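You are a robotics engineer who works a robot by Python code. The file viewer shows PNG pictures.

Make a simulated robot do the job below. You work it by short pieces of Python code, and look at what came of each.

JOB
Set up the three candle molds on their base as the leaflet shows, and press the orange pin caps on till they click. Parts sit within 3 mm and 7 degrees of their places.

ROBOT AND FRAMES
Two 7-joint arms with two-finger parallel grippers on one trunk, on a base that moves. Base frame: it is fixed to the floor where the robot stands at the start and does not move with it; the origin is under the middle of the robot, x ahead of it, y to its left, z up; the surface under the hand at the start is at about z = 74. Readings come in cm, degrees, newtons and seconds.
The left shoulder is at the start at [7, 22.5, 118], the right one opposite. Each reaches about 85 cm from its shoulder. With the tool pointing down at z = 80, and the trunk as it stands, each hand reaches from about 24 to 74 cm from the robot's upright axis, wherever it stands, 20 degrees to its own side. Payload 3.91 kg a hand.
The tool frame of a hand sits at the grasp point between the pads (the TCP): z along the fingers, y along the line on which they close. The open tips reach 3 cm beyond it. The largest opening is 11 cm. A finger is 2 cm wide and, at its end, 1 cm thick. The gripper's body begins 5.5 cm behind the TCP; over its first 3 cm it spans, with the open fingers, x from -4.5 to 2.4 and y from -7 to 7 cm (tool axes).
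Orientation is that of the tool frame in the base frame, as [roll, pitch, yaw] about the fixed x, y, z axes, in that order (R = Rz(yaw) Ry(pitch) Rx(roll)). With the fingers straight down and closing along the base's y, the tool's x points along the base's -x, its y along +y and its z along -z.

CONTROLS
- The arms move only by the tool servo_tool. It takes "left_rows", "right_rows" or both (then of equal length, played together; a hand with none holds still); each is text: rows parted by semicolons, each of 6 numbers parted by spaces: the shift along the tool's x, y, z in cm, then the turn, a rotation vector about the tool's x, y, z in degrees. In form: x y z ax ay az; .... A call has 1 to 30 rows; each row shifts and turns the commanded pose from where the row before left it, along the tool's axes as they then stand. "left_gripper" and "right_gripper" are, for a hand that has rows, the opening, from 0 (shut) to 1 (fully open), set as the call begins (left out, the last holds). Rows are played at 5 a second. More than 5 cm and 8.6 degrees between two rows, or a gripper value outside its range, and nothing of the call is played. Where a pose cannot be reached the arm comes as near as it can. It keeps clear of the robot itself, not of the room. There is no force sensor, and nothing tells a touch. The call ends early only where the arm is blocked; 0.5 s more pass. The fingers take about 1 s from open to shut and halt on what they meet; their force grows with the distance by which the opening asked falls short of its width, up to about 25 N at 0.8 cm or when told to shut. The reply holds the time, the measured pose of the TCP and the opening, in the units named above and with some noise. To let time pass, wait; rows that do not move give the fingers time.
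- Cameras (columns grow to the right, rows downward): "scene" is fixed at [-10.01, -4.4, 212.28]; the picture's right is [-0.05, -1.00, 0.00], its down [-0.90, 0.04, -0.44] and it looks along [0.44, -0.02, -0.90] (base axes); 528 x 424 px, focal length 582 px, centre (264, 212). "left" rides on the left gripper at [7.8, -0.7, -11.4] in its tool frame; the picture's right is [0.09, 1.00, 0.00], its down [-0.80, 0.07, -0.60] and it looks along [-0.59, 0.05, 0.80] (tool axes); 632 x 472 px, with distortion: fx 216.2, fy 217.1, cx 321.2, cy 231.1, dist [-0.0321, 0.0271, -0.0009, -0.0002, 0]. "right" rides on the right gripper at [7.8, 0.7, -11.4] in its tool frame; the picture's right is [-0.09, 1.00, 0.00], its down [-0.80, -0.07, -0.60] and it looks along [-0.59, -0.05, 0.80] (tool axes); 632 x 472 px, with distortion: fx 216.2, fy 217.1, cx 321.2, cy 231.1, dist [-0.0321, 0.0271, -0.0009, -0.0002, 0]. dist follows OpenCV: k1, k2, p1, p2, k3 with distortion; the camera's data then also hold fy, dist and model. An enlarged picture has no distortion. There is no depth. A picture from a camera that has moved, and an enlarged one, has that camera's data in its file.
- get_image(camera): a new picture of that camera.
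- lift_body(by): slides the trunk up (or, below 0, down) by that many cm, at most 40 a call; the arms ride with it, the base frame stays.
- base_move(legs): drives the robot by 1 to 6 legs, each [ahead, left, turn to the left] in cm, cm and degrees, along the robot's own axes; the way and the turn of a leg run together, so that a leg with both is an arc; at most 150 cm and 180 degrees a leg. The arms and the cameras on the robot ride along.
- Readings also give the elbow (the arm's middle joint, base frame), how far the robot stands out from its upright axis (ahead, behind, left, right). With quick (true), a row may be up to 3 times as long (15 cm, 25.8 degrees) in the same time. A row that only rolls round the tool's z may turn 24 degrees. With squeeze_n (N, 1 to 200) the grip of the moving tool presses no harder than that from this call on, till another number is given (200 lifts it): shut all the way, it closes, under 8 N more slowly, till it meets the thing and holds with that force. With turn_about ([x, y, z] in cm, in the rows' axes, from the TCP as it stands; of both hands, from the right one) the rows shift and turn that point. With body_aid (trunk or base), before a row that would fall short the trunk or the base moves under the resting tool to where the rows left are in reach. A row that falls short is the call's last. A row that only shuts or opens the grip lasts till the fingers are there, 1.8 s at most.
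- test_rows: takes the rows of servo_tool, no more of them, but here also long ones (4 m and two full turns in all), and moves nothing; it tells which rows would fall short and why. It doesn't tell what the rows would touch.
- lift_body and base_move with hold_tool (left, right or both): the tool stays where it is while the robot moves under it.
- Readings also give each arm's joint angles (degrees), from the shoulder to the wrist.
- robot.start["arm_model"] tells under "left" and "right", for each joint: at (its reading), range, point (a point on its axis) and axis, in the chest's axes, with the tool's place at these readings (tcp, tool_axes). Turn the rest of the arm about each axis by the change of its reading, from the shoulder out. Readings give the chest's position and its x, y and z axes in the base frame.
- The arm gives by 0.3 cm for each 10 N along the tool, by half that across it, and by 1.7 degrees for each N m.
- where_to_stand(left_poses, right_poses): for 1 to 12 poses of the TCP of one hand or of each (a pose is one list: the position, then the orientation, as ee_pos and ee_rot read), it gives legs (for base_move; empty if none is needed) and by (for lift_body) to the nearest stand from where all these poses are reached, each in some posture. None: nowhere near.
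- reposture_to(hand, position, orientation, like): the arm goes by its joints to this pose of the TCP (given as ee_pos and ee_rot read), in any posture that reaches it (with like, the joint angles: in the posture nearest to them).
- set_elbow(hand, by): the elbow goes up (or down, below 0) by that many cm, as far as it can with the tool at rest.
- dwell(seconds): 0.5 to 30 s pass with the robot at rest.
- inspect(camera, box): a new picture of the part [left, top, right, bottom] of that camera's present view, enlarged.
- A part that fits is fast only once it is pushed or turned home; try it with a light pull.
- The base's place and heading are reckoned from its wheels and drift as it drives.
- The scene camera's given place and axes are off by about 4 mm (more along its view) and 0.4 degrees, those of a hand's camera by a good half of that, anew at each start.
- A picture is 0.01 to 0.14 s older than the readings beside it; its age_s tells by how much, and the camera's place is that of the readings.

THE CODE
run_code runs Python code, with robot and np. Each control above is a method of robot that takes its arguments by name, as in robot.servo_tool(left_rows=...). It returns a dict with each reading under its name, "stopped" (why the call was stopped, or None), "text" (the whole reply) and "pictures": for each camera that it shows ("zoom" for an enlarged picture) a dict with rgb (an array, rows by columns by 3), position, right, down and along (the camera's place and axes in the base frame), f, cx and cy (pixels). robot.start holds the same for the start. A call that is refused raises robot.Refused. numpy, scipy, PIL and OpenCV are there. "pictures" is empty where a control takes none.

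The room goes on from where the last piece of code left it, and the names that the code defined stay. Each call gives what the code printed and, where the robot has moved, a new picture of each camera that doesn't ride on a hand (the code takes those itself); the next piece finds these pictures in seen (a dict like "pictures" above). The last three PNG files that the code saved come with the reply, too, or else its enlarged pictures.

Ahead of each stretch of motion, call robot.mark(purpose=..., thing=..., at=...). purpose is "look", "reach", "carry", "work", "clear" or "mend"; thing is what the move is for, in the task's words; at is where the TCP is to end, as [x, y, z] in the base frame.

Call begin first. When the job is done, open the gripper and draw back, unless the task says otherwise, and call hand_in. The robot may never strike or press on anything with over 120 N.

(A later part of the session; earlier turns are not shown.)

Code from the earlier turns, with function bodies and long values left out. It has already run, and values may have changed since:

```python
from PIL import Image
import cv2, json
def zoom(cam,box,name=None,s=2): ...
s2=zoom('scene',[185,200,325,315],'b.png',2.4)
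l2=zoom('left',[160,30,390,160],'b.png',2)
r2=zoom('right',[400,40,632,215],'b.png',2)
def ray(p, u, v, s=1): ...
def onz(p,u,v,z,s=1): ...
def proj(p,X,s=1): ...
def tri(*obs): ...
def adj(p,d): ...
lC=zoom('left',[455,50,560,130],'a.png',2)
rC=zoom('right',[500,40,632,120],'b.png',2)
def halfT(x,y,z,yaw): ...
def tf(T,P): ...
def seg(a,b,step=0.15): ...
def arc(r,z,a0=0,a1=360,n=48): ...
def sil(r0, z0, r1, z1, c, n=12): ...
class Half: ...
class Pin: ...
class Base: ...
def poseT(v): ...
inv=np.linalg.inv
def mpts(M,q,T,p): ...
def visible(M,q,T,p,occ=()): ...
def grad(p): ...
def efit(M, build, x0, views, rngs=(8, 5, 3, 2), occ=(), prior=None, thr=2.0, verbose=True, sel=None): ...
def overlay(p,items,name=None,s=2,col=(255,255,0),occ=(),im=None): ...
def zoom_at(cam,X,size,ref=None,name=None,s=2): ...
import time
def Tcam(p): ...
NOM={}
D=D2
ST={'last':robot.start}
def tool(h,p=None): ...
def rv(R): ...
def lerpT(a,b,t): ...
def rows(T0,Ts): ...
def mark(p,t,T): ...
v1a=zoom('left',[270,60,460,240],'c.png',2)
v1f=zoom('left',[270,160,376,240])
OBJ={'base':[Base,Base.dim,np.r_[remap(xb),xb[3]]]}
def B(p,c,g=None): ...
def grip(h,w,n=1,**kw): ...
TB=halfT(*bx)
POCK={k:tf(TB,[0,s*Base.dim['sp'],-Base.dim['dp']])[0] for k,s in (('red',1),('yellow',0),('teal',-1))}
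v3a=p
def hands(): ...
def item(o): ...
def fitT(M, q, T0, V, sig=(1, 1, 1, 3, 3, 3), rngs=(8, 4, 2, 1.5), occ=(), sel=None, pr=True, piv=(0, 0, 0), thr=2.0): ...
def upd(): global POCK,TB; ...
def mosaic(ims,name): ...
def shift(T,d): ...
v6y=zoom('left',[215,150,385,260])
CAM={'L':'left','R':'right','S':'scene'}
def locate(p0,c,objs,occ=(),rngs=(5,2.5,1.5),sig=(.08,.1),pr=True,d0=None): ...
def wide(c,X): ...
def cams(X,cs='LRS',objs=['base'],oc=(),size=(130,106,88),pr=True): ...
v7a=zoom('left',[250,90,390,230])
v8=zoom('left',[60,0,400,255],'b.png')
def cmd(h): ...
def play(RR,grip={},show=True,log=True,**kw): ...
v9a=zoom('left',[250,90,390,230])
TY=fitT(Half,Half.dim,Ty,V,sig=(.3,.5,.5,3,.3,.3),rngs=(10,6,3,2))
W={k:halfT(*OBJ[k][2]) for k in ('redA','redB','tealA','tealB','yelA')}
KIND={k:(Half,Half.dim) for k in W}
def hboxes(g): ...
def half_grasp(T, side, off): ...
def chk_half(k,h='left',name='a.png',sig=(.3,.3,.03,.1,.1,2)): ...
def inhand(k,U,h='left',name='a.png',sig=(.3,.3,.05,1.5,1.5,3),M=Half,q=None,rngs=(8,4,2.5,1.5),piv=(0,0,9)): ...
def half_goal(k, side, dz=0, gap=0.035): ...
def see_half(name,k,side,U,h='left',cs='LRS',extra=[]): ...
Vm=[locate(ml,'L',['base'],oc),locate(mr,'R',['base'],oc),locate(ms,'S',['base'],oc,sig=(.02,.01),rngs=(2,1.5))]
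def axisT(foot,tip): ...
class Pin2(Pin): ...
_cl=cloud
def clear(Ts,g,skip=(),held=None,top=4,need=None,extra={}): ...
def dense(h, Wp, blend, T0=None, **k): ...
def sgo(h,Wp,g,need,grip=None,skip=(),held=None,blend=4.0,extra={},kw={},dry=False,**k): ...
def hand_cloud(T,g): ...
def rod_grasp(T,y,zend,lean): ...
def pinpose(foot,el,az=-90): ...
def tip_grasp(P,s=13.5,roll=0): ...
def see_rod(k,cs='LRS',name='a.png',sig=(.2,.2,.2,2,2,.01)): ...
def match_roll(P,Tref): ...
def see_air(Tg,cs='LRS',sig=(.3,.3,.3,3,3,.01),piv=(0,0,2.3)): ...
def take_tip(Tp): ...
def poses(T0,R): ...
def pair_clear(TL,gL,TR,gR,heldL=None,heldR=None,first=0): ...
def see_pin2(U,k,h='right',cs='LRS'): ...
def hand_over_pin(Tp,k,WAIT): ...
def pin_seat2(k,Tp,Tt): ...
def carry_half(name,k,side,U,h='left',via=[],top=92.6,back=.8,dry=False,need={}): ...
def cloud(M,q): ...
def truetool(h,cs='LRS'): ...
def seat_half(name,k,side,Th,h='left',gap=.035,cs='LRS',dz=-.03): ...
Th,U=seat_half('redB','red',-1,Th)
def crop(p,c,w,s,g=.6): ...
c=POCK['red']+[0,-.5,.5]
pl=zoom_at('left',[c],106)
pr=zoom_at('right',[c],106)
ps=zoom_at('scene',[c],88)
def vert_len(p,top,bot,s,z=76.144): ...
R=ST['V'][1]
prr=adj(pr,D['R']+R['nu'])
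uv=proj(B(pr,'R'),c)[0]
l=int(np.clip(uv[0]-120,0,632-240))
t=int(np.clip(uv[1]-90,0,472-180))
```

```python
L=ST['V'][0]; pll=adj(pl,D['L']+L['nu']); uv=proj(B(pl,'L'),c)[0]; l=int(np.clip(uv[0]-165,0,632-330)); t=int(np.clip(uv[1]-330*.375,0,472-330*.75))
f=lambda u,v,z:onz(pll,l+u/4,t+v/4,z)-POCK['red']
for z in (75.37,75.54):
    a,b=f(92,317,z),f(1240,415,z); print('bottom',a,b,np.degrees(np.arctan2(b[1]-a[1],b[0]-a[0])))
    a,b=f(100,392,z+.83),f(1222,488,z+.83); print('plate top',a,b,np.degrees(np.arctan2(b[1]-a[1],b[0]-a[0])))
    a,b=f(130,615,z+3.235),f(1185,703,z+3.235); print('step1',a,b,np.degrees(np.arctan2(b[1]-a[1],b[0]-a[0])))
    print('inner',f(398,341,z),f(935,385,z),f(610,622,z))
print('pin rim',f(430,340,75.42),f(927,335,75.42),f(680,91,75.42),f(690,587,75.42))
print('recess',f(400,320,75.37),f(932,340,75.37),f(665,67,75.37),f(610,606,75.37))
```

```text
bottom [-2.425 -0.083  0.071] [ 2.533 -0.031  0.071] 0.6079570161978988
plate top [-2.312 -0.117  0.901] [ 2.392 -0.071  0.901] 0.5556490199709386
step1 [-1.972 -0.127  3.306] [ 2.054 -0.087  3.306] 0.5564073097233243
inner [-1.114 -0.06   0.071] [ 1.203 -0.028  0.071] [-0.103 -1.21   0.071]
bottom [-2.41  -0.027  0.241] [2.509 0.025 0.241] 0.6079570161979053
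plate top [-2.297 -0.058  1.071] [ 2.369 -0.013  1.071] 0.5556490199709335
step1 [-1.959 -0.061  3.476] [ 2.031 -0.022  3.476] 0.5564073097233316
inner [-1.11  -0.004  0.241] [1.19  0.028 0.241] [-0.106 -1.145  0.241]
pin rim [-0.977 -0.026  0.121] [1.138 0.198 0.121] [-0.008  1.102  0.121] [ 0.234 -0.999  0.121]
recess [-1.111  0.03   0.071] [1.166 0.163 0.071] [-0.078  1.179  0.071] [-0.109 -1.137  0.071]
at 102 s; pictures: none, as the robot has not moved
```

```python
mark('clear','red mold half',tool('left'))
play({'left':[np.array([0,0,-.25,0,0,0])]},log=False); grip('left',4.8)
class Half2(Half):
    @staticmethod
    def edges(q,c):
        d,w,t,r1,h1,r2,h2,r3,h3,ri,zb,ch=[q[k] for k in 'd,w,t,r1,h1,r2,h2,r3,h3,ri,zb,ch'.split(',')]; E=[]; b=q['b']
        for z in (0.0,t): E+=[seg([d,-w,z],[d,w,z],-20),seg([0,w,z],[d,w,z],-12),seg([0,-w,z],[d,-w,z],-12)]
        for s in (1,-1):
            E+=[seg([d,s*w,.05],[d,s*w,t],-3),seg([0,s*w,.05],[0,s*w,t],-3),seg([0,s*r1,t],[0,s*r1,h1-.15],-10),seg([0,s*r2,h1],[0,s*r2,h2-.15],-16),seg([0,s*r3,h2],[0,s*r3,h3-.15],-14),
                seg([0,s*ri,0],[0,s*ri,h3-.1],-30),seg([0,s*(ri+.05),h3],[0,s*(r3-.12),h3],-5),seg([0,s*(ri+.1),zb],[0,s*(w-ch-.05),zb],-8),
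                seg([0,s*(r2+.03),h1],[0,s*(r1-.12),h1],-2),seg([0,s*(r3+.03),h2],[0,s*(r2-.12),h2],-2)]
        E+=[arc(r1-b,h1-b,-90,90,20),arc(r2-b,h2-b,-90,90,20),arc(r3-b,h3-b,-90,90,20),arc(ri,h3,-90,90,16),arc(r1,t,-90,90,20),arc(r2,h1,-90,90,20),arc(r3,h2,-90,90,20),arc(ri,zb,-90,90,12)]
        for r,z0,z1 in ((r1,t,h1-.15),(r2,h1,h2-.15),(r3,h2,h3-.15)):
            for P,T in sil(r,z0,r,z1,c,14):
                if not P[0,0]>0.05: P=P*np.nan
                E.append((P,T))
        return E
    @staticmethod
    def inside(q,P,e=.05):
        x,y,z=P[...,0],P[...,1],P[...,2]; r=np.hypot(x,y)
        return (x>e*.5)&(r>q['ri']+e)&(z>q['zb']+e)&(((x<q['d']-e)&(abs(y)<q['w']-e)&(z<q['t']-e))|((r<q['r1']-e)&(z<q['h1']-e))|((r<q['r2']-e)&(z<q['h2']-e))|((r<q['r3']-e)&(z<q['h3']-e)))
oc=hands(); X=tf(Th,cloud(Half,Half.dim)); V=cams(X,'LRS',oc=oc+[(Half,Half.dim,Th)],size=(106,106,88))
keys='d,w,t,r1,h1,r2,h2,r3,h3,ri,zb'.split(','); q0=dict(Half.dim,zb=-.22,ch=.08,b=.04,ri=1.15)
extra=[(B(v1f,'L',3),1),(B(v6y,'L'),1),(B(v8,'L',10),2),(B(v1a,'L',3),3),(B(lC,'L',1),4),(B(rC,'R',2),5)]
T00=[halfT(46.27,5.78,75.55,-89.4),TY,halfT(*OBJ['redB'][2]),halfT(*OBJ['tealA'][2]),halfT(*OBJ['redA'][2]),halfT(*OBJ['yelA'][2])]
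VV=V+[e[0] for e in extra if e[0] is not extra[1][0]]; own=[0,0,0]+[e[1] for e in extra if e is not extra[1]]
def bld(x,i):
    q=dict(q0,**dict(zip(keys,x[:11]))); j=own[i]; return q,T00[j]@poseT(x[11+6*j:17+6*j]),VV[i]
pri=lambda x:np.r_[(x[:11]-[q0[k] for k in keys])/.1,np.concatenate([x[11+6*j:17+6*j]/[.1,.1,.1,.2,.2,1.] for j in range(6)])]*.5
t0=time.time()
x=efit(Half2,bld,np.r_[[q0[k] for k in keys],np.zeros(36)],VV,rngs=(3,2,1.5),occ={i:(oc if i<3 else ()) for i in range(len(VV))},prior=pri); print(time.time()-t0)
print(dict(zip(keys,np.round(x[:11],3)))); print(x[11:].reshape(-1,6))
qn,Tn,_=bld(x,0); print(Tn[:3,3]-POCK['red'],rv(Tn[:3,:3]))
overlay(V[0],[(Half2,qn,Tn)],'a.png',occ=oc); overlay(V[1],[(Half2,qn,Tn)],'b.png',occ=oc); overlay(VV[3],[(Half2,qn,bld(x,3)[1])],'c.png')
```

```text
t 102.0 n 1 left [46.205  5.309 86.255] yaw 90.26 zaxis [-0.002  0.    -1.   ] | err [-0.017  0.039  0.08 ] [-0.086  0.168 -0.027] grip 3.19 q [109.4, 14.6, -124.9, 98.4, -57.9, 14.5, 82.4]
t 102.8 n 1 left [46.244  5.169 86.108] yaw 90.30 zaxis [-0.002  0.001 -1.   ] | err [ 0.022 -0.1   -0.067] [-0.036  0.198  0.014] grip 4.8 q [109.3, 14.6, -124.9, 98.4, -57.9, 14.4, 82.4]
loc L [ 0.032 -0.024  0.068  0.021 -0.008  0.027] 232 med 0.26 inl 0.88
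loc R [-0.077 -0.001 -0.027  0.025 -0.133 -0.061] 613 med 0.25 inl 0.92
loc S [-0.01   0.007 -0.002 -0.004 -0.006 -0.   ] 200 med 0.4 inl 0.93
fit n [216, 277, 72, 245, 215, 318, 337, 265] med 0.32
37.72333121299744
{'d': np.float64(2.966), 'w': np.float64(2.463), 't': np.float64(0.782), 'r1': np.float64(2.315), 'h1': np.float64(3.189), 'r2': np.float64(1.971), 'h2': np.float64(7.113), 'r3': np.float64(1.622), 'h3': np.float64(10.162), 'ri': np.float64(1.13), 'zb': np.float64(-0.162)}
[[ 0.05   0.008  0.094  0.072  0.024 -1.213]
 [ 0.389  0.005 -0.181 -0.373 -0.779 -0.016]
 [ 0.036  0.015  0.151  0.119  0.032  0.143]
 [-0.014  0.014  0.194  0.168 -0.089 -1.161]
 [-0.081  0.157  0.337  0.139  0.022  0.299]
 [-0.022  0.264  0.339  0.368  0.222 -0.472]]
[ 0.05  -0.102  0.345] [  0.075  -0.037 -90.613]
at 103 s; pictures: scene, a.png, b.png, c.png
```

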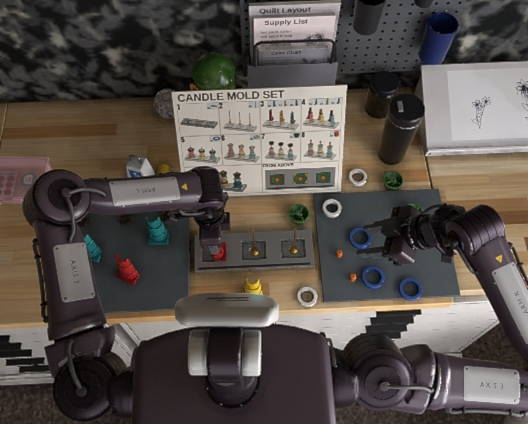

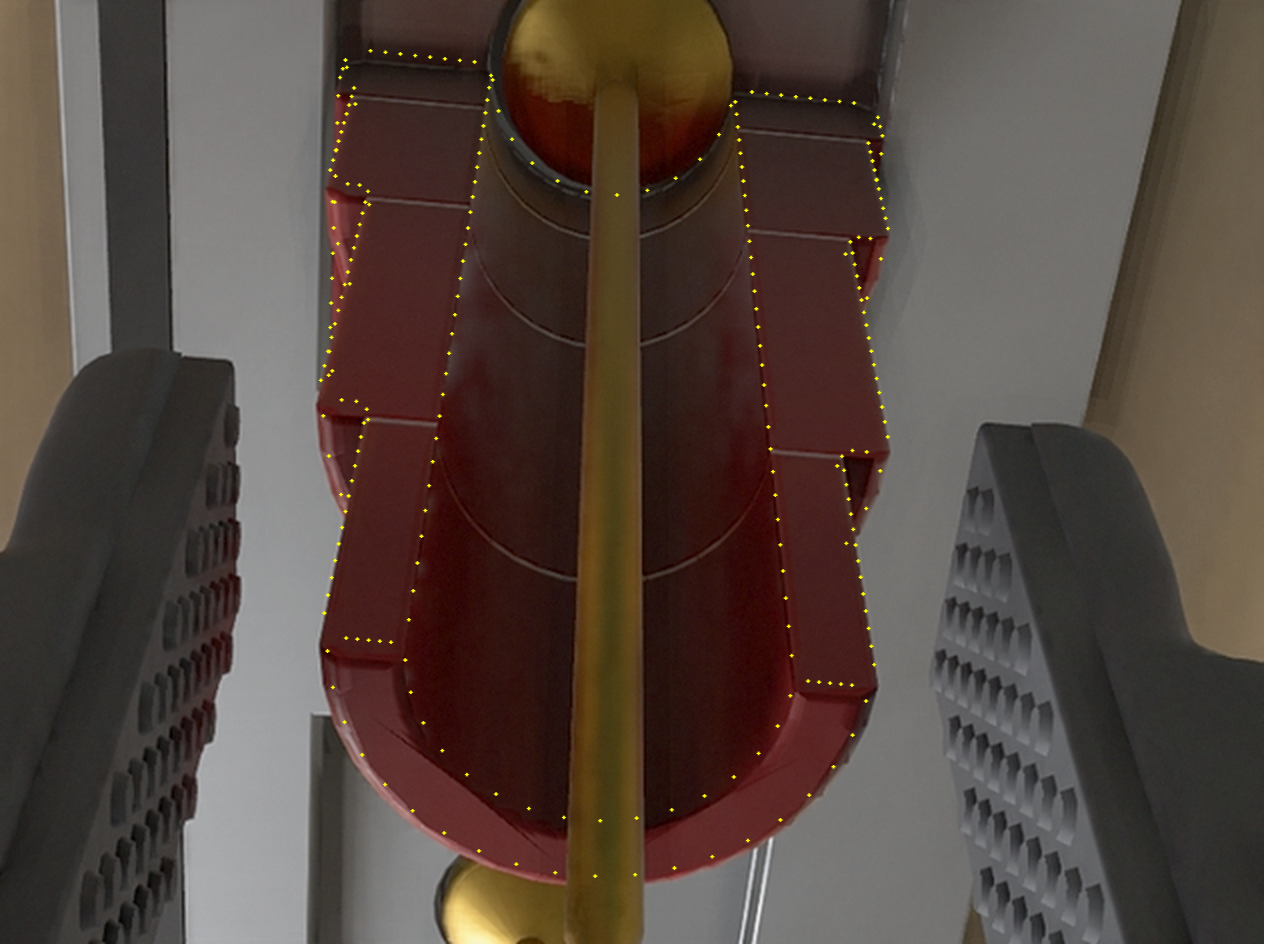

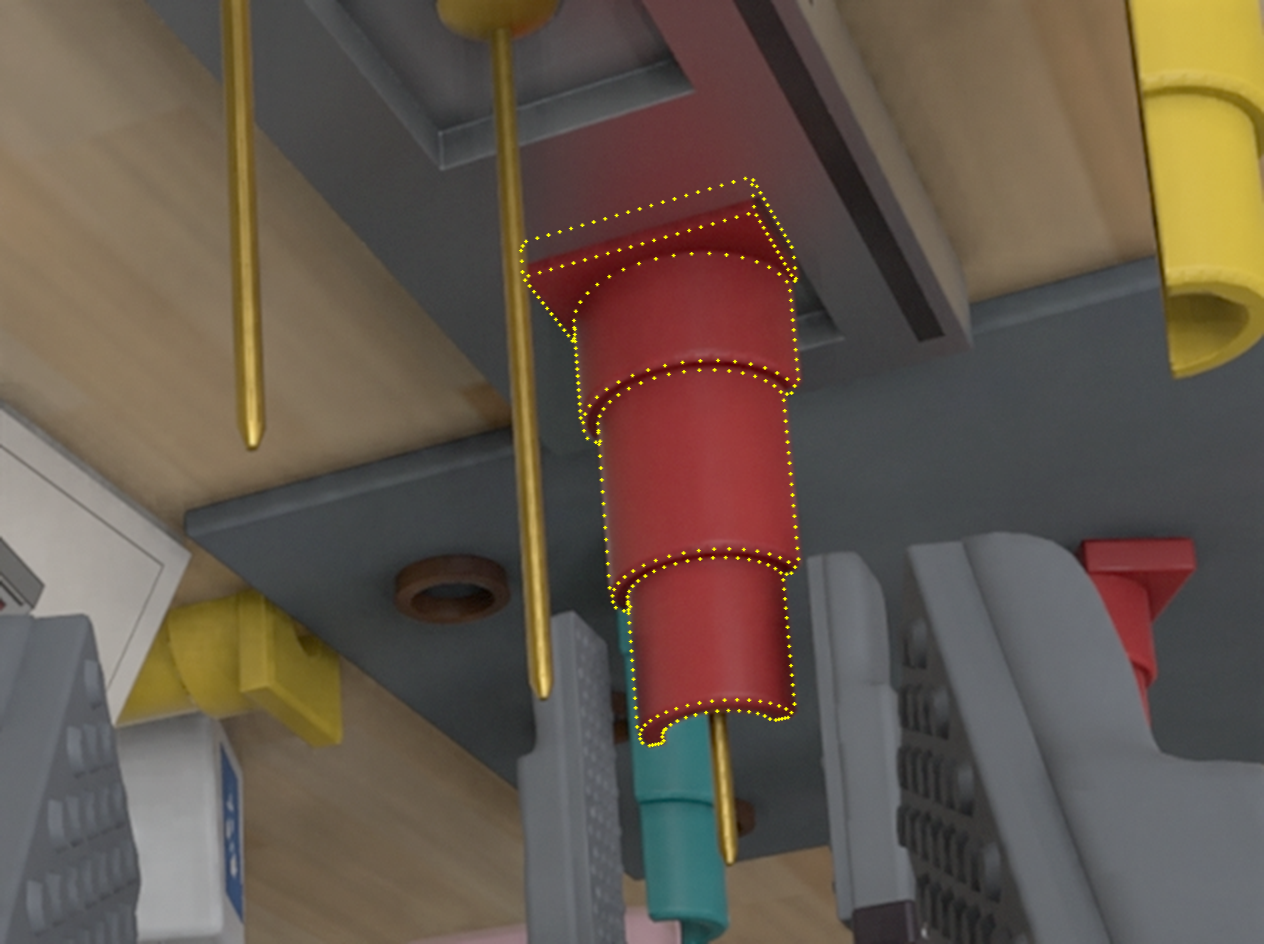

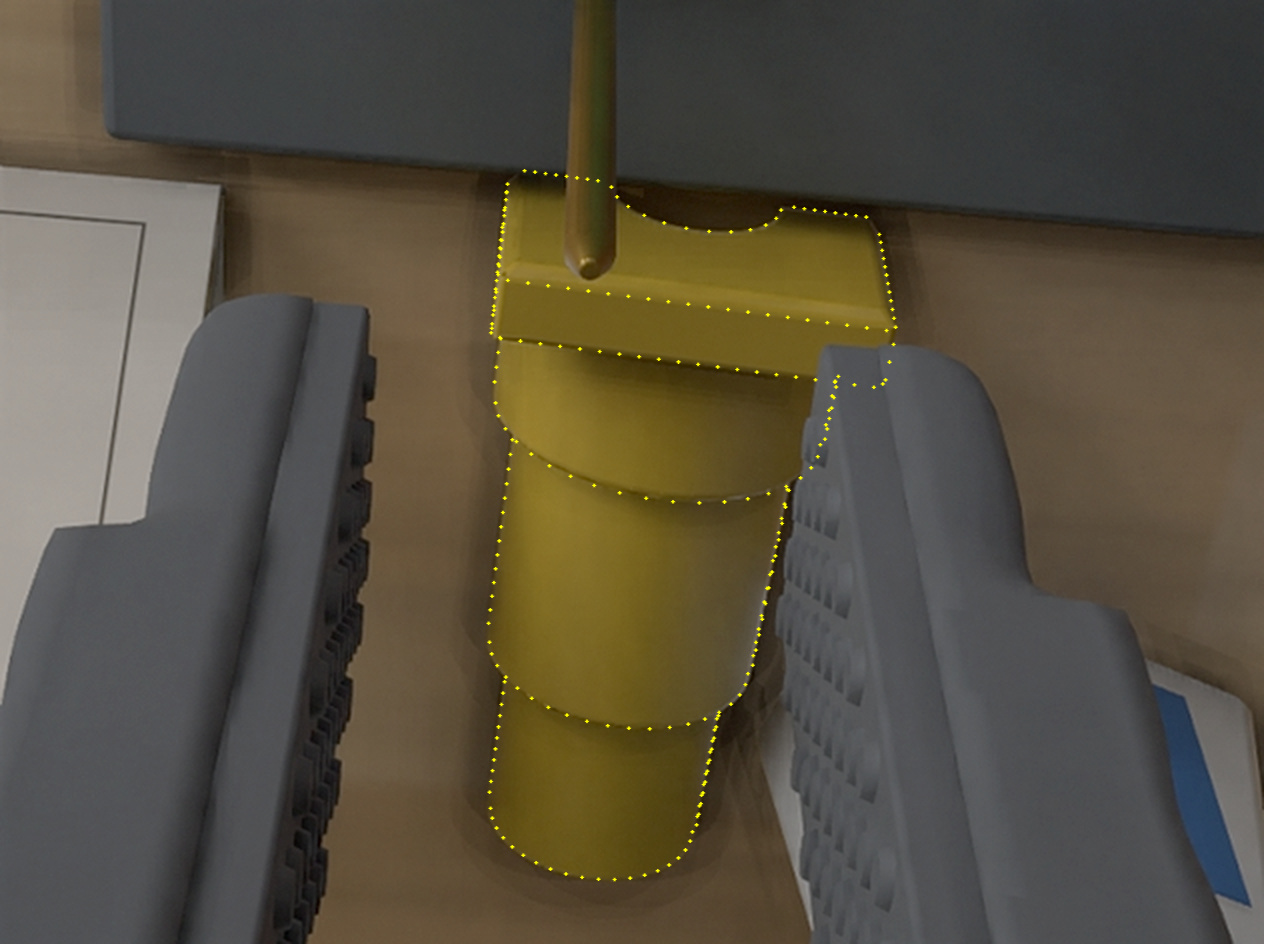

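```python
f=lambda u,v,z:onz(V[0],u,v,z,2)-POCK['red']
for n,z,P,ap in (('bottom',75.37,[(350,61),(488,69),(738,94),(876,103)],(615,198)),('plate',76.40,[(357,98),(482,104),(742,128),(866,137)],(615,240)),('s1',78.81,[(372,199),(468,205),(748,231),(850,237)],(612,347)),('s2',82.76,[(366,420),(437,424),(772,451),(843,455)],(608,582)),('top',85.81,[(328,655),(404,660),(795,692),(870,695)],(605,835))):
    Q=np.array([f(*p,z) for p in P]); print(n,Q[:,0],Q[:,1],'yaw',round(np.degrees(np.polyfit(Q[:,0],Q[:,1],1)[0]),2),'apex',f(*ap,z)[:2])
print('outer apex',f(600,884,85.75)[:2])
Image.fromarray(crop(V[0],POCK['red']+[0,-.6,9.5],330,4,.5)).save('a.png')
print(tri((V[0],830,693,2),(V[1],652,745,2)),tri((V[0],365,658,2),(V[1],780,719,2)),POCK['red'])
```

```text
bottom [-2.412 -1.125  1.229  2.534] [-0.226 -0.177 -0.184 -0.143] yaw 0.75 apex [ 0.172 -1.297]
plate [-2.25  -1.13   1.224  2.352] [-0.211 -0.157 -0.149 -0.123] yaw 0.92 apex [ 0.179 -1.309]
s1 [-1.902 -1.12   1.184  2.026] [-0.196 -0.171 -0.169 -0.139] yaw 0.63 apex [ 0.166 -1.294]
s2 [-1.592 -1.109  1.193  1.683] [-0.216 -0.199 -0.179 -0.162] yaw 0.79 apex [ 0.165 -1.314]
top [-1.534 -1.096  1.183  1.621] [-0.211 -0.202 -0.199 -0.177] yaw 0.42 apex [ 0.173 -1.333]
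outer apex [ 0.18  -1.754]
(array([47.637,  5.646, 85.825]), array([0.024, 0.024])) (array([44.924,  5.637, 85.842]), array([0.014, 0.014])) [46.228  5.832 75.299]
at 103 s; pictures: a.png
```

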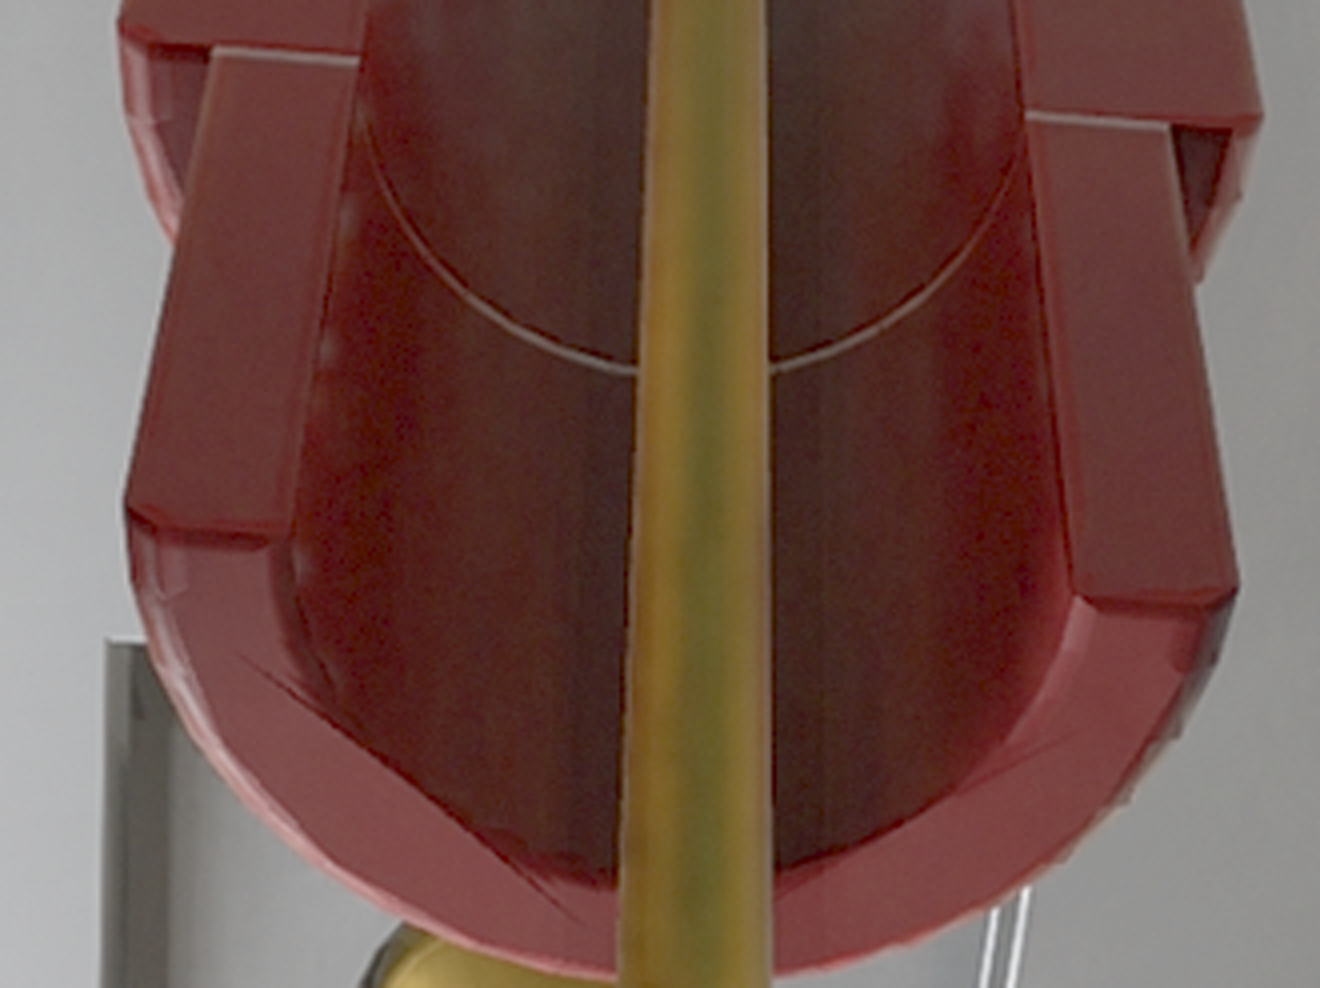

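```python
class Base2(Base):
    @staticmethod
    def edges(q,c):
        E=Base.edges(q,c); a,b,l=q['s0'],q['s1'],q['sl']
        return E+[seg([a,-l,0],[a,l,0],-40),seg([b,-l,0],[b,l,0],-40),seg([a+.08,l,0],[b-.08,l,0],-5),seg([a+.08,-l,0],[b-.08,-l,0],-5)]
for uv in ((135,599),(135,617),(1124,553),(1125,571)): print(tf(inv(TB),onz(B(s2,'S'),*uv,76.144,2.4)))
VB=[B(s2,'S'),B(l2,'L',1),B(r2,'R',2),B(v3a,'L',5),B(v7a,'L',7),B(v9a,'L',9)]
kb='a,b,pa,pb,sp,dp,rr,s0,s1,sl'.split(','); qb=dict(Base.dim,dp=.8,s0=-4.6,s1=-4.0,sl=14.0)
xb2=efit(Base2,lambda x,i:(dict(zip(kb,x)),TB,VB[i]),[qb[k] for k in kb],VB[:3],rngs=(3,2,1.5)); print(dict(zip(kb,np.round(xb2,3))))
qb=dict(zip(kb,xb2))
wl=zoom('left',[215,50,425,262]); wl2=adj(wl,D['L']+V[0]['nu'])
overlay(wl2,[(Base2,qb,TB)],'a.png',occ=oc); overlay(V[0],[(Base2,qb,TB)],'b.png',occ=oc)
```

```text
[[-4.002 13.945  0.   ]]
[[-4.542 13.944  0.   ]]
[[ -3.999 -14.002   0.   ]]
[[ -4.542 -13.985   0.   ]]
fit n [585, 586, 573] med 0.25
{'a': np.float64(4.985), 'b': np.float64(15.001), 'pa': np.float64(2.553), 'pb': np.float64(3.065), 'sp': np.float64(10.001), 'dp': np.float64(0.836), 'rr': np.float64(1.13), 's0': np.float64(-4.574), 's1': np.float64(-3.987), 'sl': np.float64(13.995)}
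at 103 s; pictures: a.png, b.png
```

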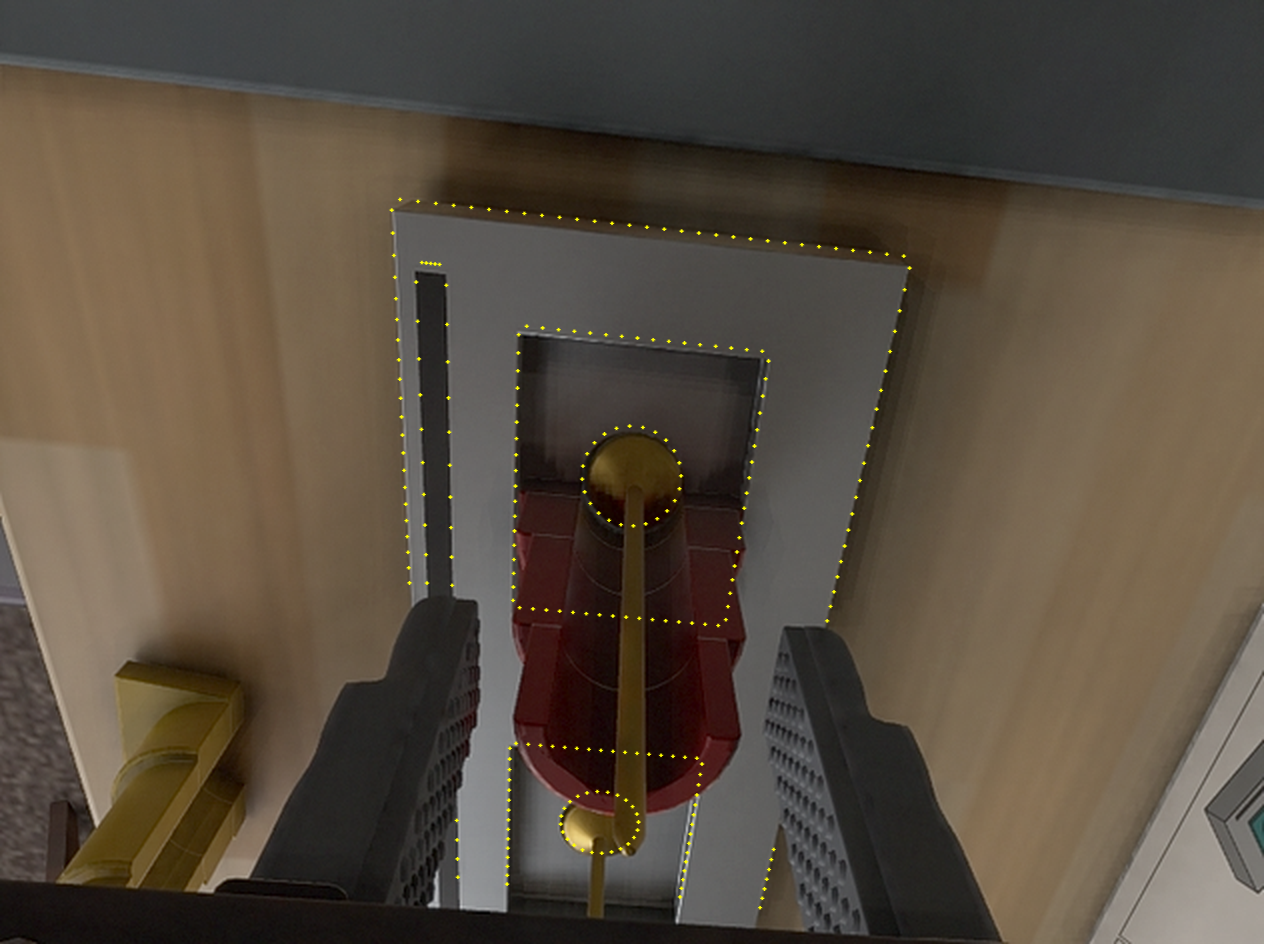

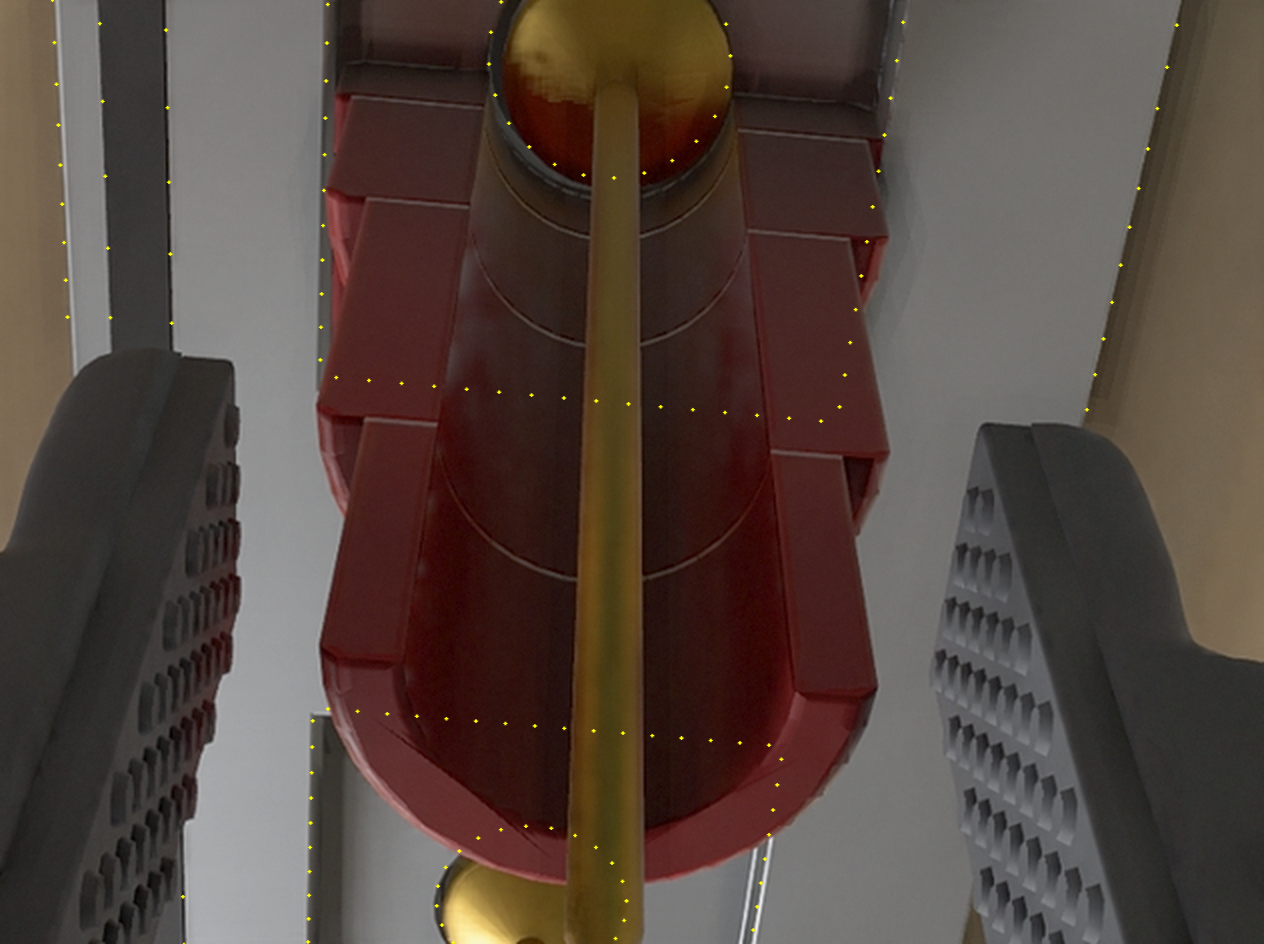

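```python
qb['dp']=.8; Base2.dim=qb; Base.dim['dp']=.8; OBJ['base'][0]=Base2; OBJ['base'][1]=qb; upd()
OldHalf=Half
class Half:
    dim=dict(d=2.97,w=2.47,t=1.05,r1=2.305,h1=3.46,r2=1.968,h2=7.41,r3=1.63,h3=10.47,ri=1.15,x0=.02)
    @staticmethod
    def edges(q,c):
        d,w,t,r1,h1,r2,h2,r3,h3,ri,x0=[q[k] for k in 'd,w,t,r1,h1,r2,h2,r3,h3,ri,x0'.split(',')]; E=[]; b=.05; zc=.22
        for z in (zc,t): E+=[seg([d,-w,z],[d,w,z],-20),seg([x0,w,z],[d,w,z],-12),seg([x0,-w,z],[d,-w,z],-12)]
        for s in (1,-1):
            E+=[seg([d,s*w,zc],[d,s*w,t],-3),seg([x0,s*w,zc],[x0,s*w,t],-3),seg([x0,s*r1,t],[x0,s*r1,h1-.2],-10),seg([x0,s*r2,h1],[x0,s*r2,h2-.2],-16),seg([x0,s*r3,h2],[x0,s*r3,h3-.25],-14),
                seg([x0,s*ri,.1],[x0,s*ri,h3-.15],-30),seg([x0,s*(ri+.08),h3],[x0,s*(r3-.15),h3],-6),seg([x0,s*(ri+.1),0],[x0,s*(w-.2),0],-8)]
            for r,z in ((r1,t),(r2,h1),(r3,h2)):
                P,T=seg([x0,s*(ri+.08),z],[x0,s*(r-.05),z],-7); E.append((P if c[0]<0 else P*np.nan,T))
        E+=[arc(r1-b,h1-b,-88,88,20),arc(r2-b,h2-b,-88,88,20),arc(r3-b,h3-b,-88,88,24),arc(ri+.02,h3-.02,-88,88,14),arc(r1,t,-88,88,20),arc(r2,h1,-88,88,20),arc(r3,h2,-88,88,20),arc(ri,0,-88,88,12)]
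        for r,z0,z1 in ((r1,t,h1-.2),(r2,h1,h2-.2),(r3,h2,h3-.25)):
            for P,T in sil(r,z0,r,z1,c,14):
                if not P[0,0]>0.08: P=P*np.nan
                E.append((P,T))
        return E
    @staticmethod
    def inside(q,P,e=.06):
        x,y,z=P[...,0],P[...,1],P[...,2]; r=np.hypot(x,y)
        return (x>q['x0']+.02)&(r>q['ri']+.04)&(z>.03)&(((x<q['d']-.03)&(abs(y)<q['w']-.03)&(z<q['t']-.03))|((r<q['r1']-e)&(z<q['h1']-e))|((r<q['r2']-e)&(z<q['h2']-e))|((r<q['r3']-e)&(z<q['h3']-e)))
def cloud(M,q):
    if M is Pin or M is Pin2: return np.vstack([np.array([[0,0,z] for z in np.linspace(.8,13.5,52)]),arc(1.07,0,n=12)[0],arc(1.07,.45,n=12)[0]])
    if M is Half:
        P=[]
        for r,z0,z1 in ((q['r1'],0,q['h1']),(q['r2'],q['h1'],q['h2']),(q['r3'],q['h2'],q['h3']),(q['ri'],0,q['h3'])):
            a=np.radians(np.linspace(-90,90,11))
            for z in np.linspace(z0,z1,int((z1-z0)/.5)+1): P.append(np.stack([r*np.cos(a),r*np.sin(a),z+0*a],1))
        P.append(np.array([[a,b,z] for z in (0,q['t']) for a in np.linspace(0,q['d'],8) for b in np.linspace(-q['w'],q['w'],13) if np.hypot(a,b)>q['ri']]))
        return np.vstack(P)
    return _cl(M,q)
for k in ('redA','redB','tealA','tealB','yelA','yelB'): KIND[k]=(Half,Half.dim)
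for k in ('redA','tealA','tealB'): W[k][2,3]=74.88
W['yelA'][2,3]=74.15; W['yelB']=TY@poseT([0,0,-.22,0,0,0])
def half_grasp(T,side,off,h=10.9):
    U=np.eye(4); U[:3,:3]=np.diag([side,-side,-1]); U[:3,3]=[off,0,h]; return T@U
def gradxy(p):
    if '_gx' not in p:
        g=grad(p); p['_gx']=np.gradient(g,axis=2); p['_gy']=np.gradient(g,axis=1)
    return p['_gx'],p['_gy']
def pts2d(p,M,q,T,occ):
    P,Tn,_=mpts(M,q,T,p); ok=visible(M,q,T,p,occ); P=P[ok];Tn=Tn[ok]
    if len(P)==0: return np.zeros((0,3)),np.zeros((0,2)),np.zeros((0,2))
    uv=proj(p,tf(T,P)); u2=proj(p,tf(T,P+Tn*.02))-uv; u2/=np.linalg.norm(u2,axis=1,keepdims=True)+1e-12; n=np.stack([u2[:,1],-u2[:,0]],1)
    H,Wd=p['rgb'].shape[:2]; ok=(uv[:,0]>10)&(uv[:,0]<Wd-10)&(uv[:,1]>10)&(uv[:,1]<H-10); return P[ok],uv[ok],n[ok]
def escore(p0,uv,n):
    gx,gy=gradxy(p0); H,Wd=gx.shape[1:]; i=np.clip(np.round(uv[...,1]-.5).astype(int),0,H-1); j=np.clip(np.round(uv[...,0]-.5).astype(int),0,Wd-1)
    G=np.linalg.norm(gx[:,i,j]*n[...,0]+gy[:,i,j]*n[...,1],axis=0); return np.sqrt(np.minimum(G,14))
_locate=locate
def locate(p0,c,objs,occ=(),rngs=(2.5,1.5),sig=(.08,.1),pr=True,d0=None,span=.35):
    Ps=p0 if isinstance(p0,list) else [p0]; d=np.zeros(6)
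    if c!='S':
        K=[]
        for pp in Ps:
            gradxy(pp); p=adj(pp,D[c])
            for o in objs:
                M,q,T=item(o); P,uv,n=pts2d(p,M,q,T,occ)
                if len(P): K.append((pp,tf(T,P),n))
        def sc(d): return sum(escore(pp,proj(adj(pp,D[c]+d),P),n).sum() for pp,P,n in K)/max(1,sum(len(k[1]) for k in K))-.02*np.sum((d[:3]/.15)**2)
        g=np.arange(-span,span+.01,.035); d=max((np.array([a,b,0,0,0,0]) for a in g for b in g),key=sc)
        g=np.arange(-2,3)*.025; d=max((d+[a,b,z,0,0,0] for a in g for b in g for z in np.arange(-3,4)*.06),key=sc)
    return _locate(p0,c,objs,occ,rngs,sig,pr,d)
def cams(X,cs='LRS',objs=['base'],oc=(),size=(130,106,88),pr=True):
    V=[]; BX=tf(TB,[[a,b,0] for a in (-5,0,5) for b in np.linspace(-15,15,13)])
    for c in cs:
        z=zoom_at(CAM[c],X,size['LRS'.index(c)])
        if c=='S': V.append(locate(z,c,objs,oc,rngs=(2,1.5),sig=(.02,.01),pr=False)); continue
        w=wide(c,BX); V.append(locate([z]+([w] if w is not None else []),c,objs,oc,pr=pr)[0])
    return V
def fitT2(M,q,T0,V,sig,occ=(),piv=(0,0,0),steps=None,pr=True,rngs=(2.5,1.5),it=3):
    # coordinate search on edge strength, then the fine fit
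    Tp=np.eye(4); Tp[:3,3]=piv; mk=lambda x:T0@Tp@poseT(x)@inv(Tp); sig=np.array(sig,float); K=[]
    for p in V:
        gradxy(p); P,uv,n=pts2d(p,M,q,T0,occ)
        if len(P): K.append((p,P,n))
    N=sum(len(k[1]) for k in K)
    def sc(x): T=mk(x); return sum(escore(p,proj(p,tf(T,P)),n).sum() for p,P,n in K)/N-.02*np.sum((x/sig)**2)
    rs=np.random.RandomState(0); X=rs.randn(1500,6)*sig*.8; X[0]=0; S=np.array([sc(x) for x in X])
    for k in range(7):
        o=np.argsort(-S)[:25]; Y=X[o][rs.randint(0,25,300)]+rs.randn(300,6)*sig*.35*.68**k; X=np.vstack([X[o],Y]); S=np.r_[S[o],[sc(y) for y in Y]]
    x=X[S.argmax()]
    if pr: print('coarse',x,round(S.max(),2),'from',round(sc(np.zeros(6)),2))
    return fitT(M,q,mk(x),V,sig=sig,rngs=rngs,occ=occ,piv=piv,pr=pr)
t0=time.time(); T0=half_goal('red',-1); oc=hands(); V=cams(tf(T0,cloud(Half,Half.dim)),oc=oc+[(Half,Half.dim,T0)],size=(106,106,88))
Th=fitT2(Half,Half.dim,T0,V,(.12,.12,.1,.4,.4,1.5),oc,piv=(0,0,5)); print(time.time()-t0,Th[:3,3]-POCK['red'],rv(Th[:3,:3]@T0[:3,:3].T))
for v in V: print(rv(fitT2(Half,Half.dim,Th,[v],(.1,.1,.03,.2,.2,1.5),oc,piv=(0,0,5),pr=False)[:3,:3]@T0[:3,:3].T))
overlay(V[0],[(Half,Half.dim,Th),item('base')],'a.png',occ=oc); overlay(V[1],[(Half,Half.dim,Th)],'b.png',occ=oc); W['redB']=Th
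```

```text
loc L [ 0.046 -0.121 -0.063  0.061  0.003  0.026] 304 med 0.29 inl 0.88
loc R [-0.08   0.018 -0.114  0.016 -0.143 -0.062] 741 med 0.26 inl 0.93
coarse [-0.002  0.05  -0.018  0.064 -0.15   0.652] 3.07 from 2.7
fit [-0.006 -0.004  0.01  -0.038 -0.019 -0.068] sd [0.003 0.002 0.006 0.038 0.042 0.105] [267, 280, 66] med 0.56
22.126557111740112 [ 0.048 -0.042 -0.008] [-0.169 -0.026  0.583]
[-0.22  -0.005  0.553]
[-0.429 -0.204 -0.088]
[-0.241 -0.106  0.543]
at 103 s; pictures: a.png, b.png
```

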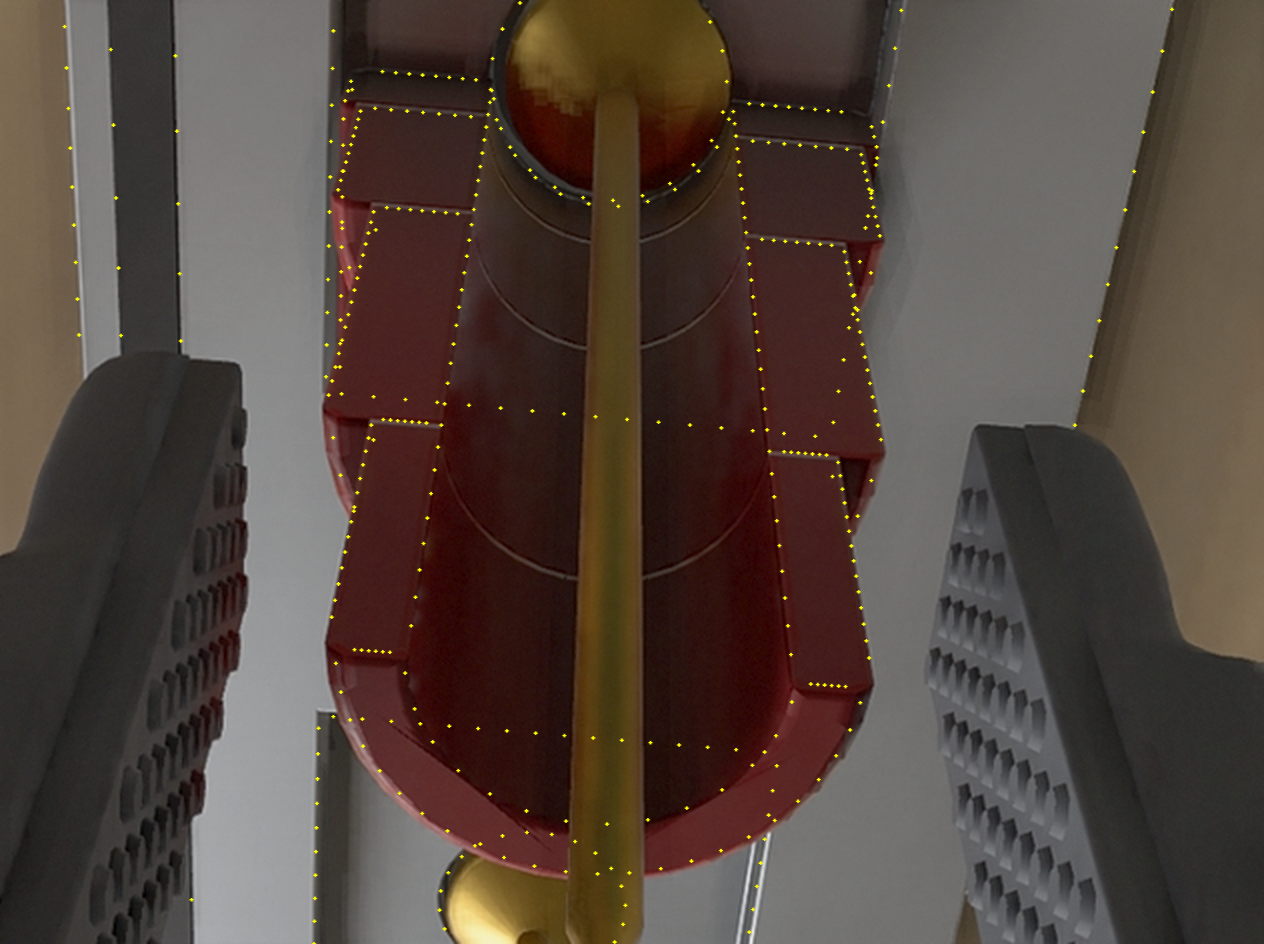

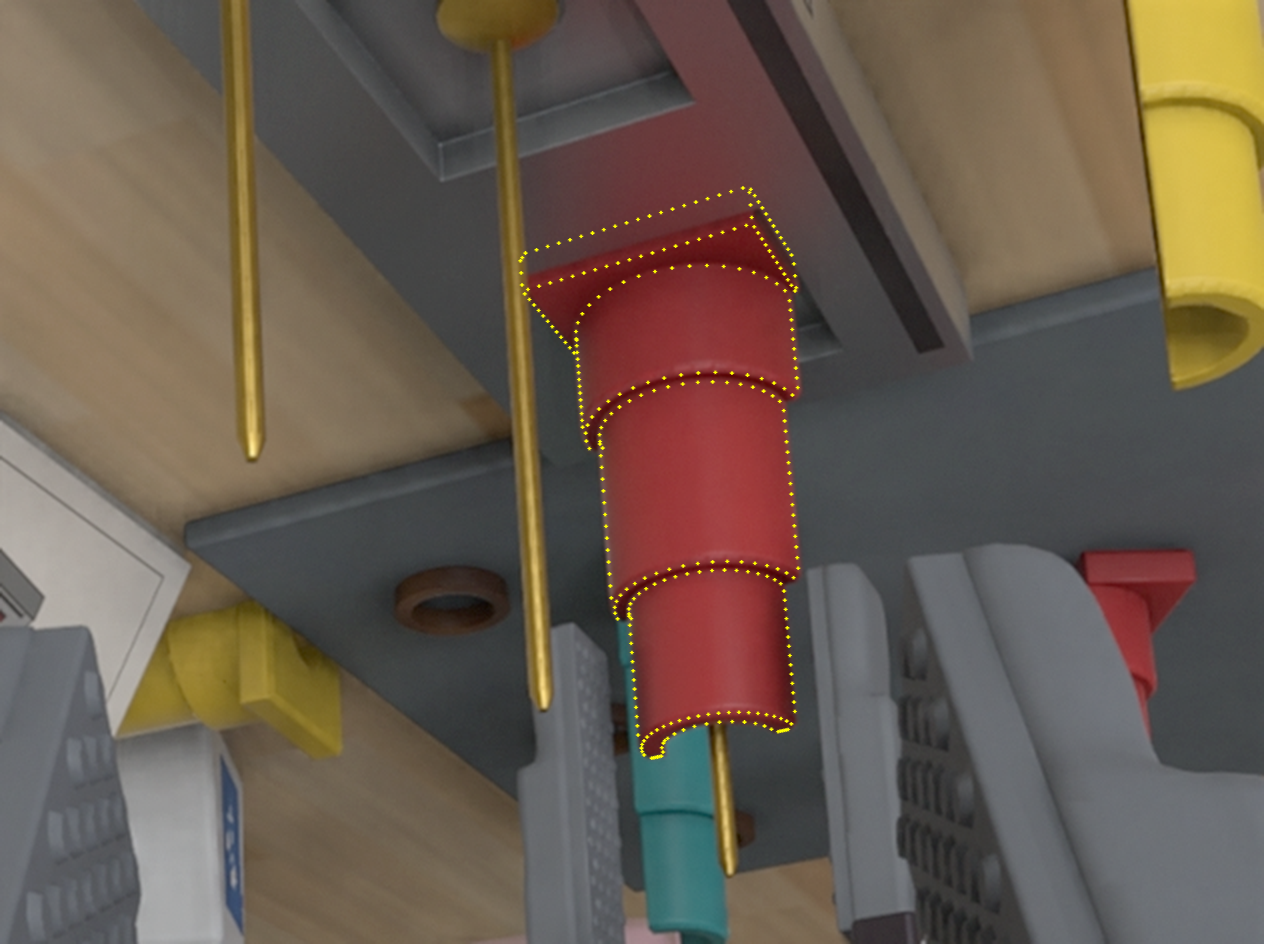

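```python
def camR(p):
    M=np.empty((3,3)); M[:,0]=p['right']; M[:,1]=p['down']; M[:,2]=p['along']; return M@(1.5*np.eye(3)-.5*M.T@M)
def poseT(v):
    T=np.eye(4); T[:3,:3]=cv2.Rodrigues(np.radians(np.asarray(v[3:6],float)))[0]; T[:3,3]=v[:3]; return T
def adj(p,d):
    q=dict(p); R=camR(p); R2=R@cv2.Rodrigues(np.radians(np.asarray(d[3:],float)))[0]
    q['position']=np.asarray(p['position'])+R@d[:3]; q['right'],q['down'],q['along']=R2.T; return q
def chk_half(k,h='left',name='a.png',sig=(.15,.15,.04,.1,.1,1.5)):
    oc=hands(); c=h[0].upper(); X=tf(W[k],cloud(Half,Half.dim)); v=B(zoom_at(h,X,106),c)
    oc2=oc+[(*KIND[j],W[j]) for j in W if j!=k and KIND[j][0] is Half and np.linalg.norm(W[j][:3,3]-W[k][:3,3])<12]
    T=fitT2(Half,Half.dim,W[k],[v],sig,oc2,piv=(0,0,5))
    overlay(v,[(Half,Half.dim,T)],name,s=1.6,occ=oc); U=inv(tool(h))@T
    print('in tool: grip point',tf(U,[0,0,9.2])[0],'foot',U[:3,3],'x axis',U[:3,0],'z axis',U[:3,2]); return U
def inhand(k,U,h='left',name='a.png',sig=(.12,.12,.04,.6,.6,1.5)):
    Tt=tool(h); oc=hands(); v=B(zoom_at(h,tf(Tt@U,cloud(Half,Half.dim)),106),h[0].upper())
    T=fitT2(Half,Half.dim,Tt@U,[v],sig,oc,piv=(0,0,9.2))
    if name: overlay(v,[(Half,Half.dim,T)],name,s=1.6,occ=oc)
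    U=inv(Tt)@T; print('in tool: grip point',tf(U,[0,0,9.2])[0],'foot',U[:3,3],'x axis',U[:3,0],'z axis',U[:3,2]); return U
def see_half(name,k,side,U,h='left',cs='LRS'):
    Tg=tool(h)@U; oc=hands(); X=np.array([POCK[k]+[a,b,0.8] for a in (-3.5,3.5) for b in (-3.5,3.5)]+list(tf(Tg,[[0,0,10.3],[1.6,0,10.3]])))
    others=[(*KIND[j],W[j]) for j in W if j!=name and abs(W[j][0,3]-46)<13 and abs(W[j][1,3]+4)<16 and KIND[j][0] is Half]
    V=cams(X,cs,oc=oc+[(Half,Half.dim,Tg)]+others); ST['V']=V; Tt=truetool(h,cs)
    T=fitT2(Half,Half.dim,Tt@U,V,(.08,.08,.08,.5,.5,1.2),oc+others,piv=(0,0,9.2))
    mosaic([overlay(v,[(Half,Half.dim,T),item('base')],s=1,occ=oc+others) for v in V],'a.png')
    G=half_goal(k,side); print('foot-goal',T[:3,3]-G[:3,3],'turn',rv(T[:3,:3]@G[:3,:3].T))
    U2=inv(Tt)@T; print('in hand: grip point',tf(U2,[0,0,9.2])[0],'foot',U2[:3,3],'x',U2[:3,0])
    return T
def reach_half(name,side,off,via=[],rise=8,need={},thing=None,h='left'):
    G=half_grasp(W[name],side,off); T0=cmd(h); zt=T0[2,3]+rise
    Wp=[shift(T0,[0,0,rise])]+via+[shift(G,[0,0,max(7.5,zt-G[2,3])]),G]; o='right' if h=='left' else 'left'
    nd={'*':1.2,name:.55}; nd.update(need); mark('reach',thing or name[:-1].replace('yel','yellow')+' mold half',G)
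    sgo(h,Wp,4.8,nd,blend=[2.2]+[5]*len(via)+[2.8],v1=(1.2,2),extra={o:hand_cloud(tool(o),ST['last'][o+'_grip_width'])})
    return chk_half(name,h)
t0=time.time()
U=reach_half('yelA',-1,.5,need={'redB':.55}); print(time.time()-t0)
```

```text
clear [('yelA', (0.65, 136, 2)), ('redB', (0.72, 137, 0)), ('pin_red', (2.17, 139, 0)), ('pin_yellow', (4.72, 55, 0))] of 156
t 107.2 n 20 left [35.154 -3.591 85.104] yaw -7.07 zaxis [-0.002 -0.002 -1.   ] | err [-0.007  0.004  0.05 ] [-0.073  0.101 -0.121] grip 4.8 q [116.3, -3.9, -126.4, 109.6, -46.2, 13.4, 13.1]
coarse [-0.122 -0.21   0.019  0.02   0.036 -0.157] 3.11 from 1.18
fit [-0.012  0.002  0.014 -0.03  -0.024 -0.103] sd [0.008 0.002 0.016 0.037 0.049 0.129] [284] med 0.61
in tool: grip point [ 0.654 -0.207  1.72 ] foot [ 0.67  -0.229 10.92 ] x axis [-1.    -0.002  0.002] z axis [-0.002  0.002 -1.   ]
20.863065004348755
at 107 s; pictures: scene, a.png
```

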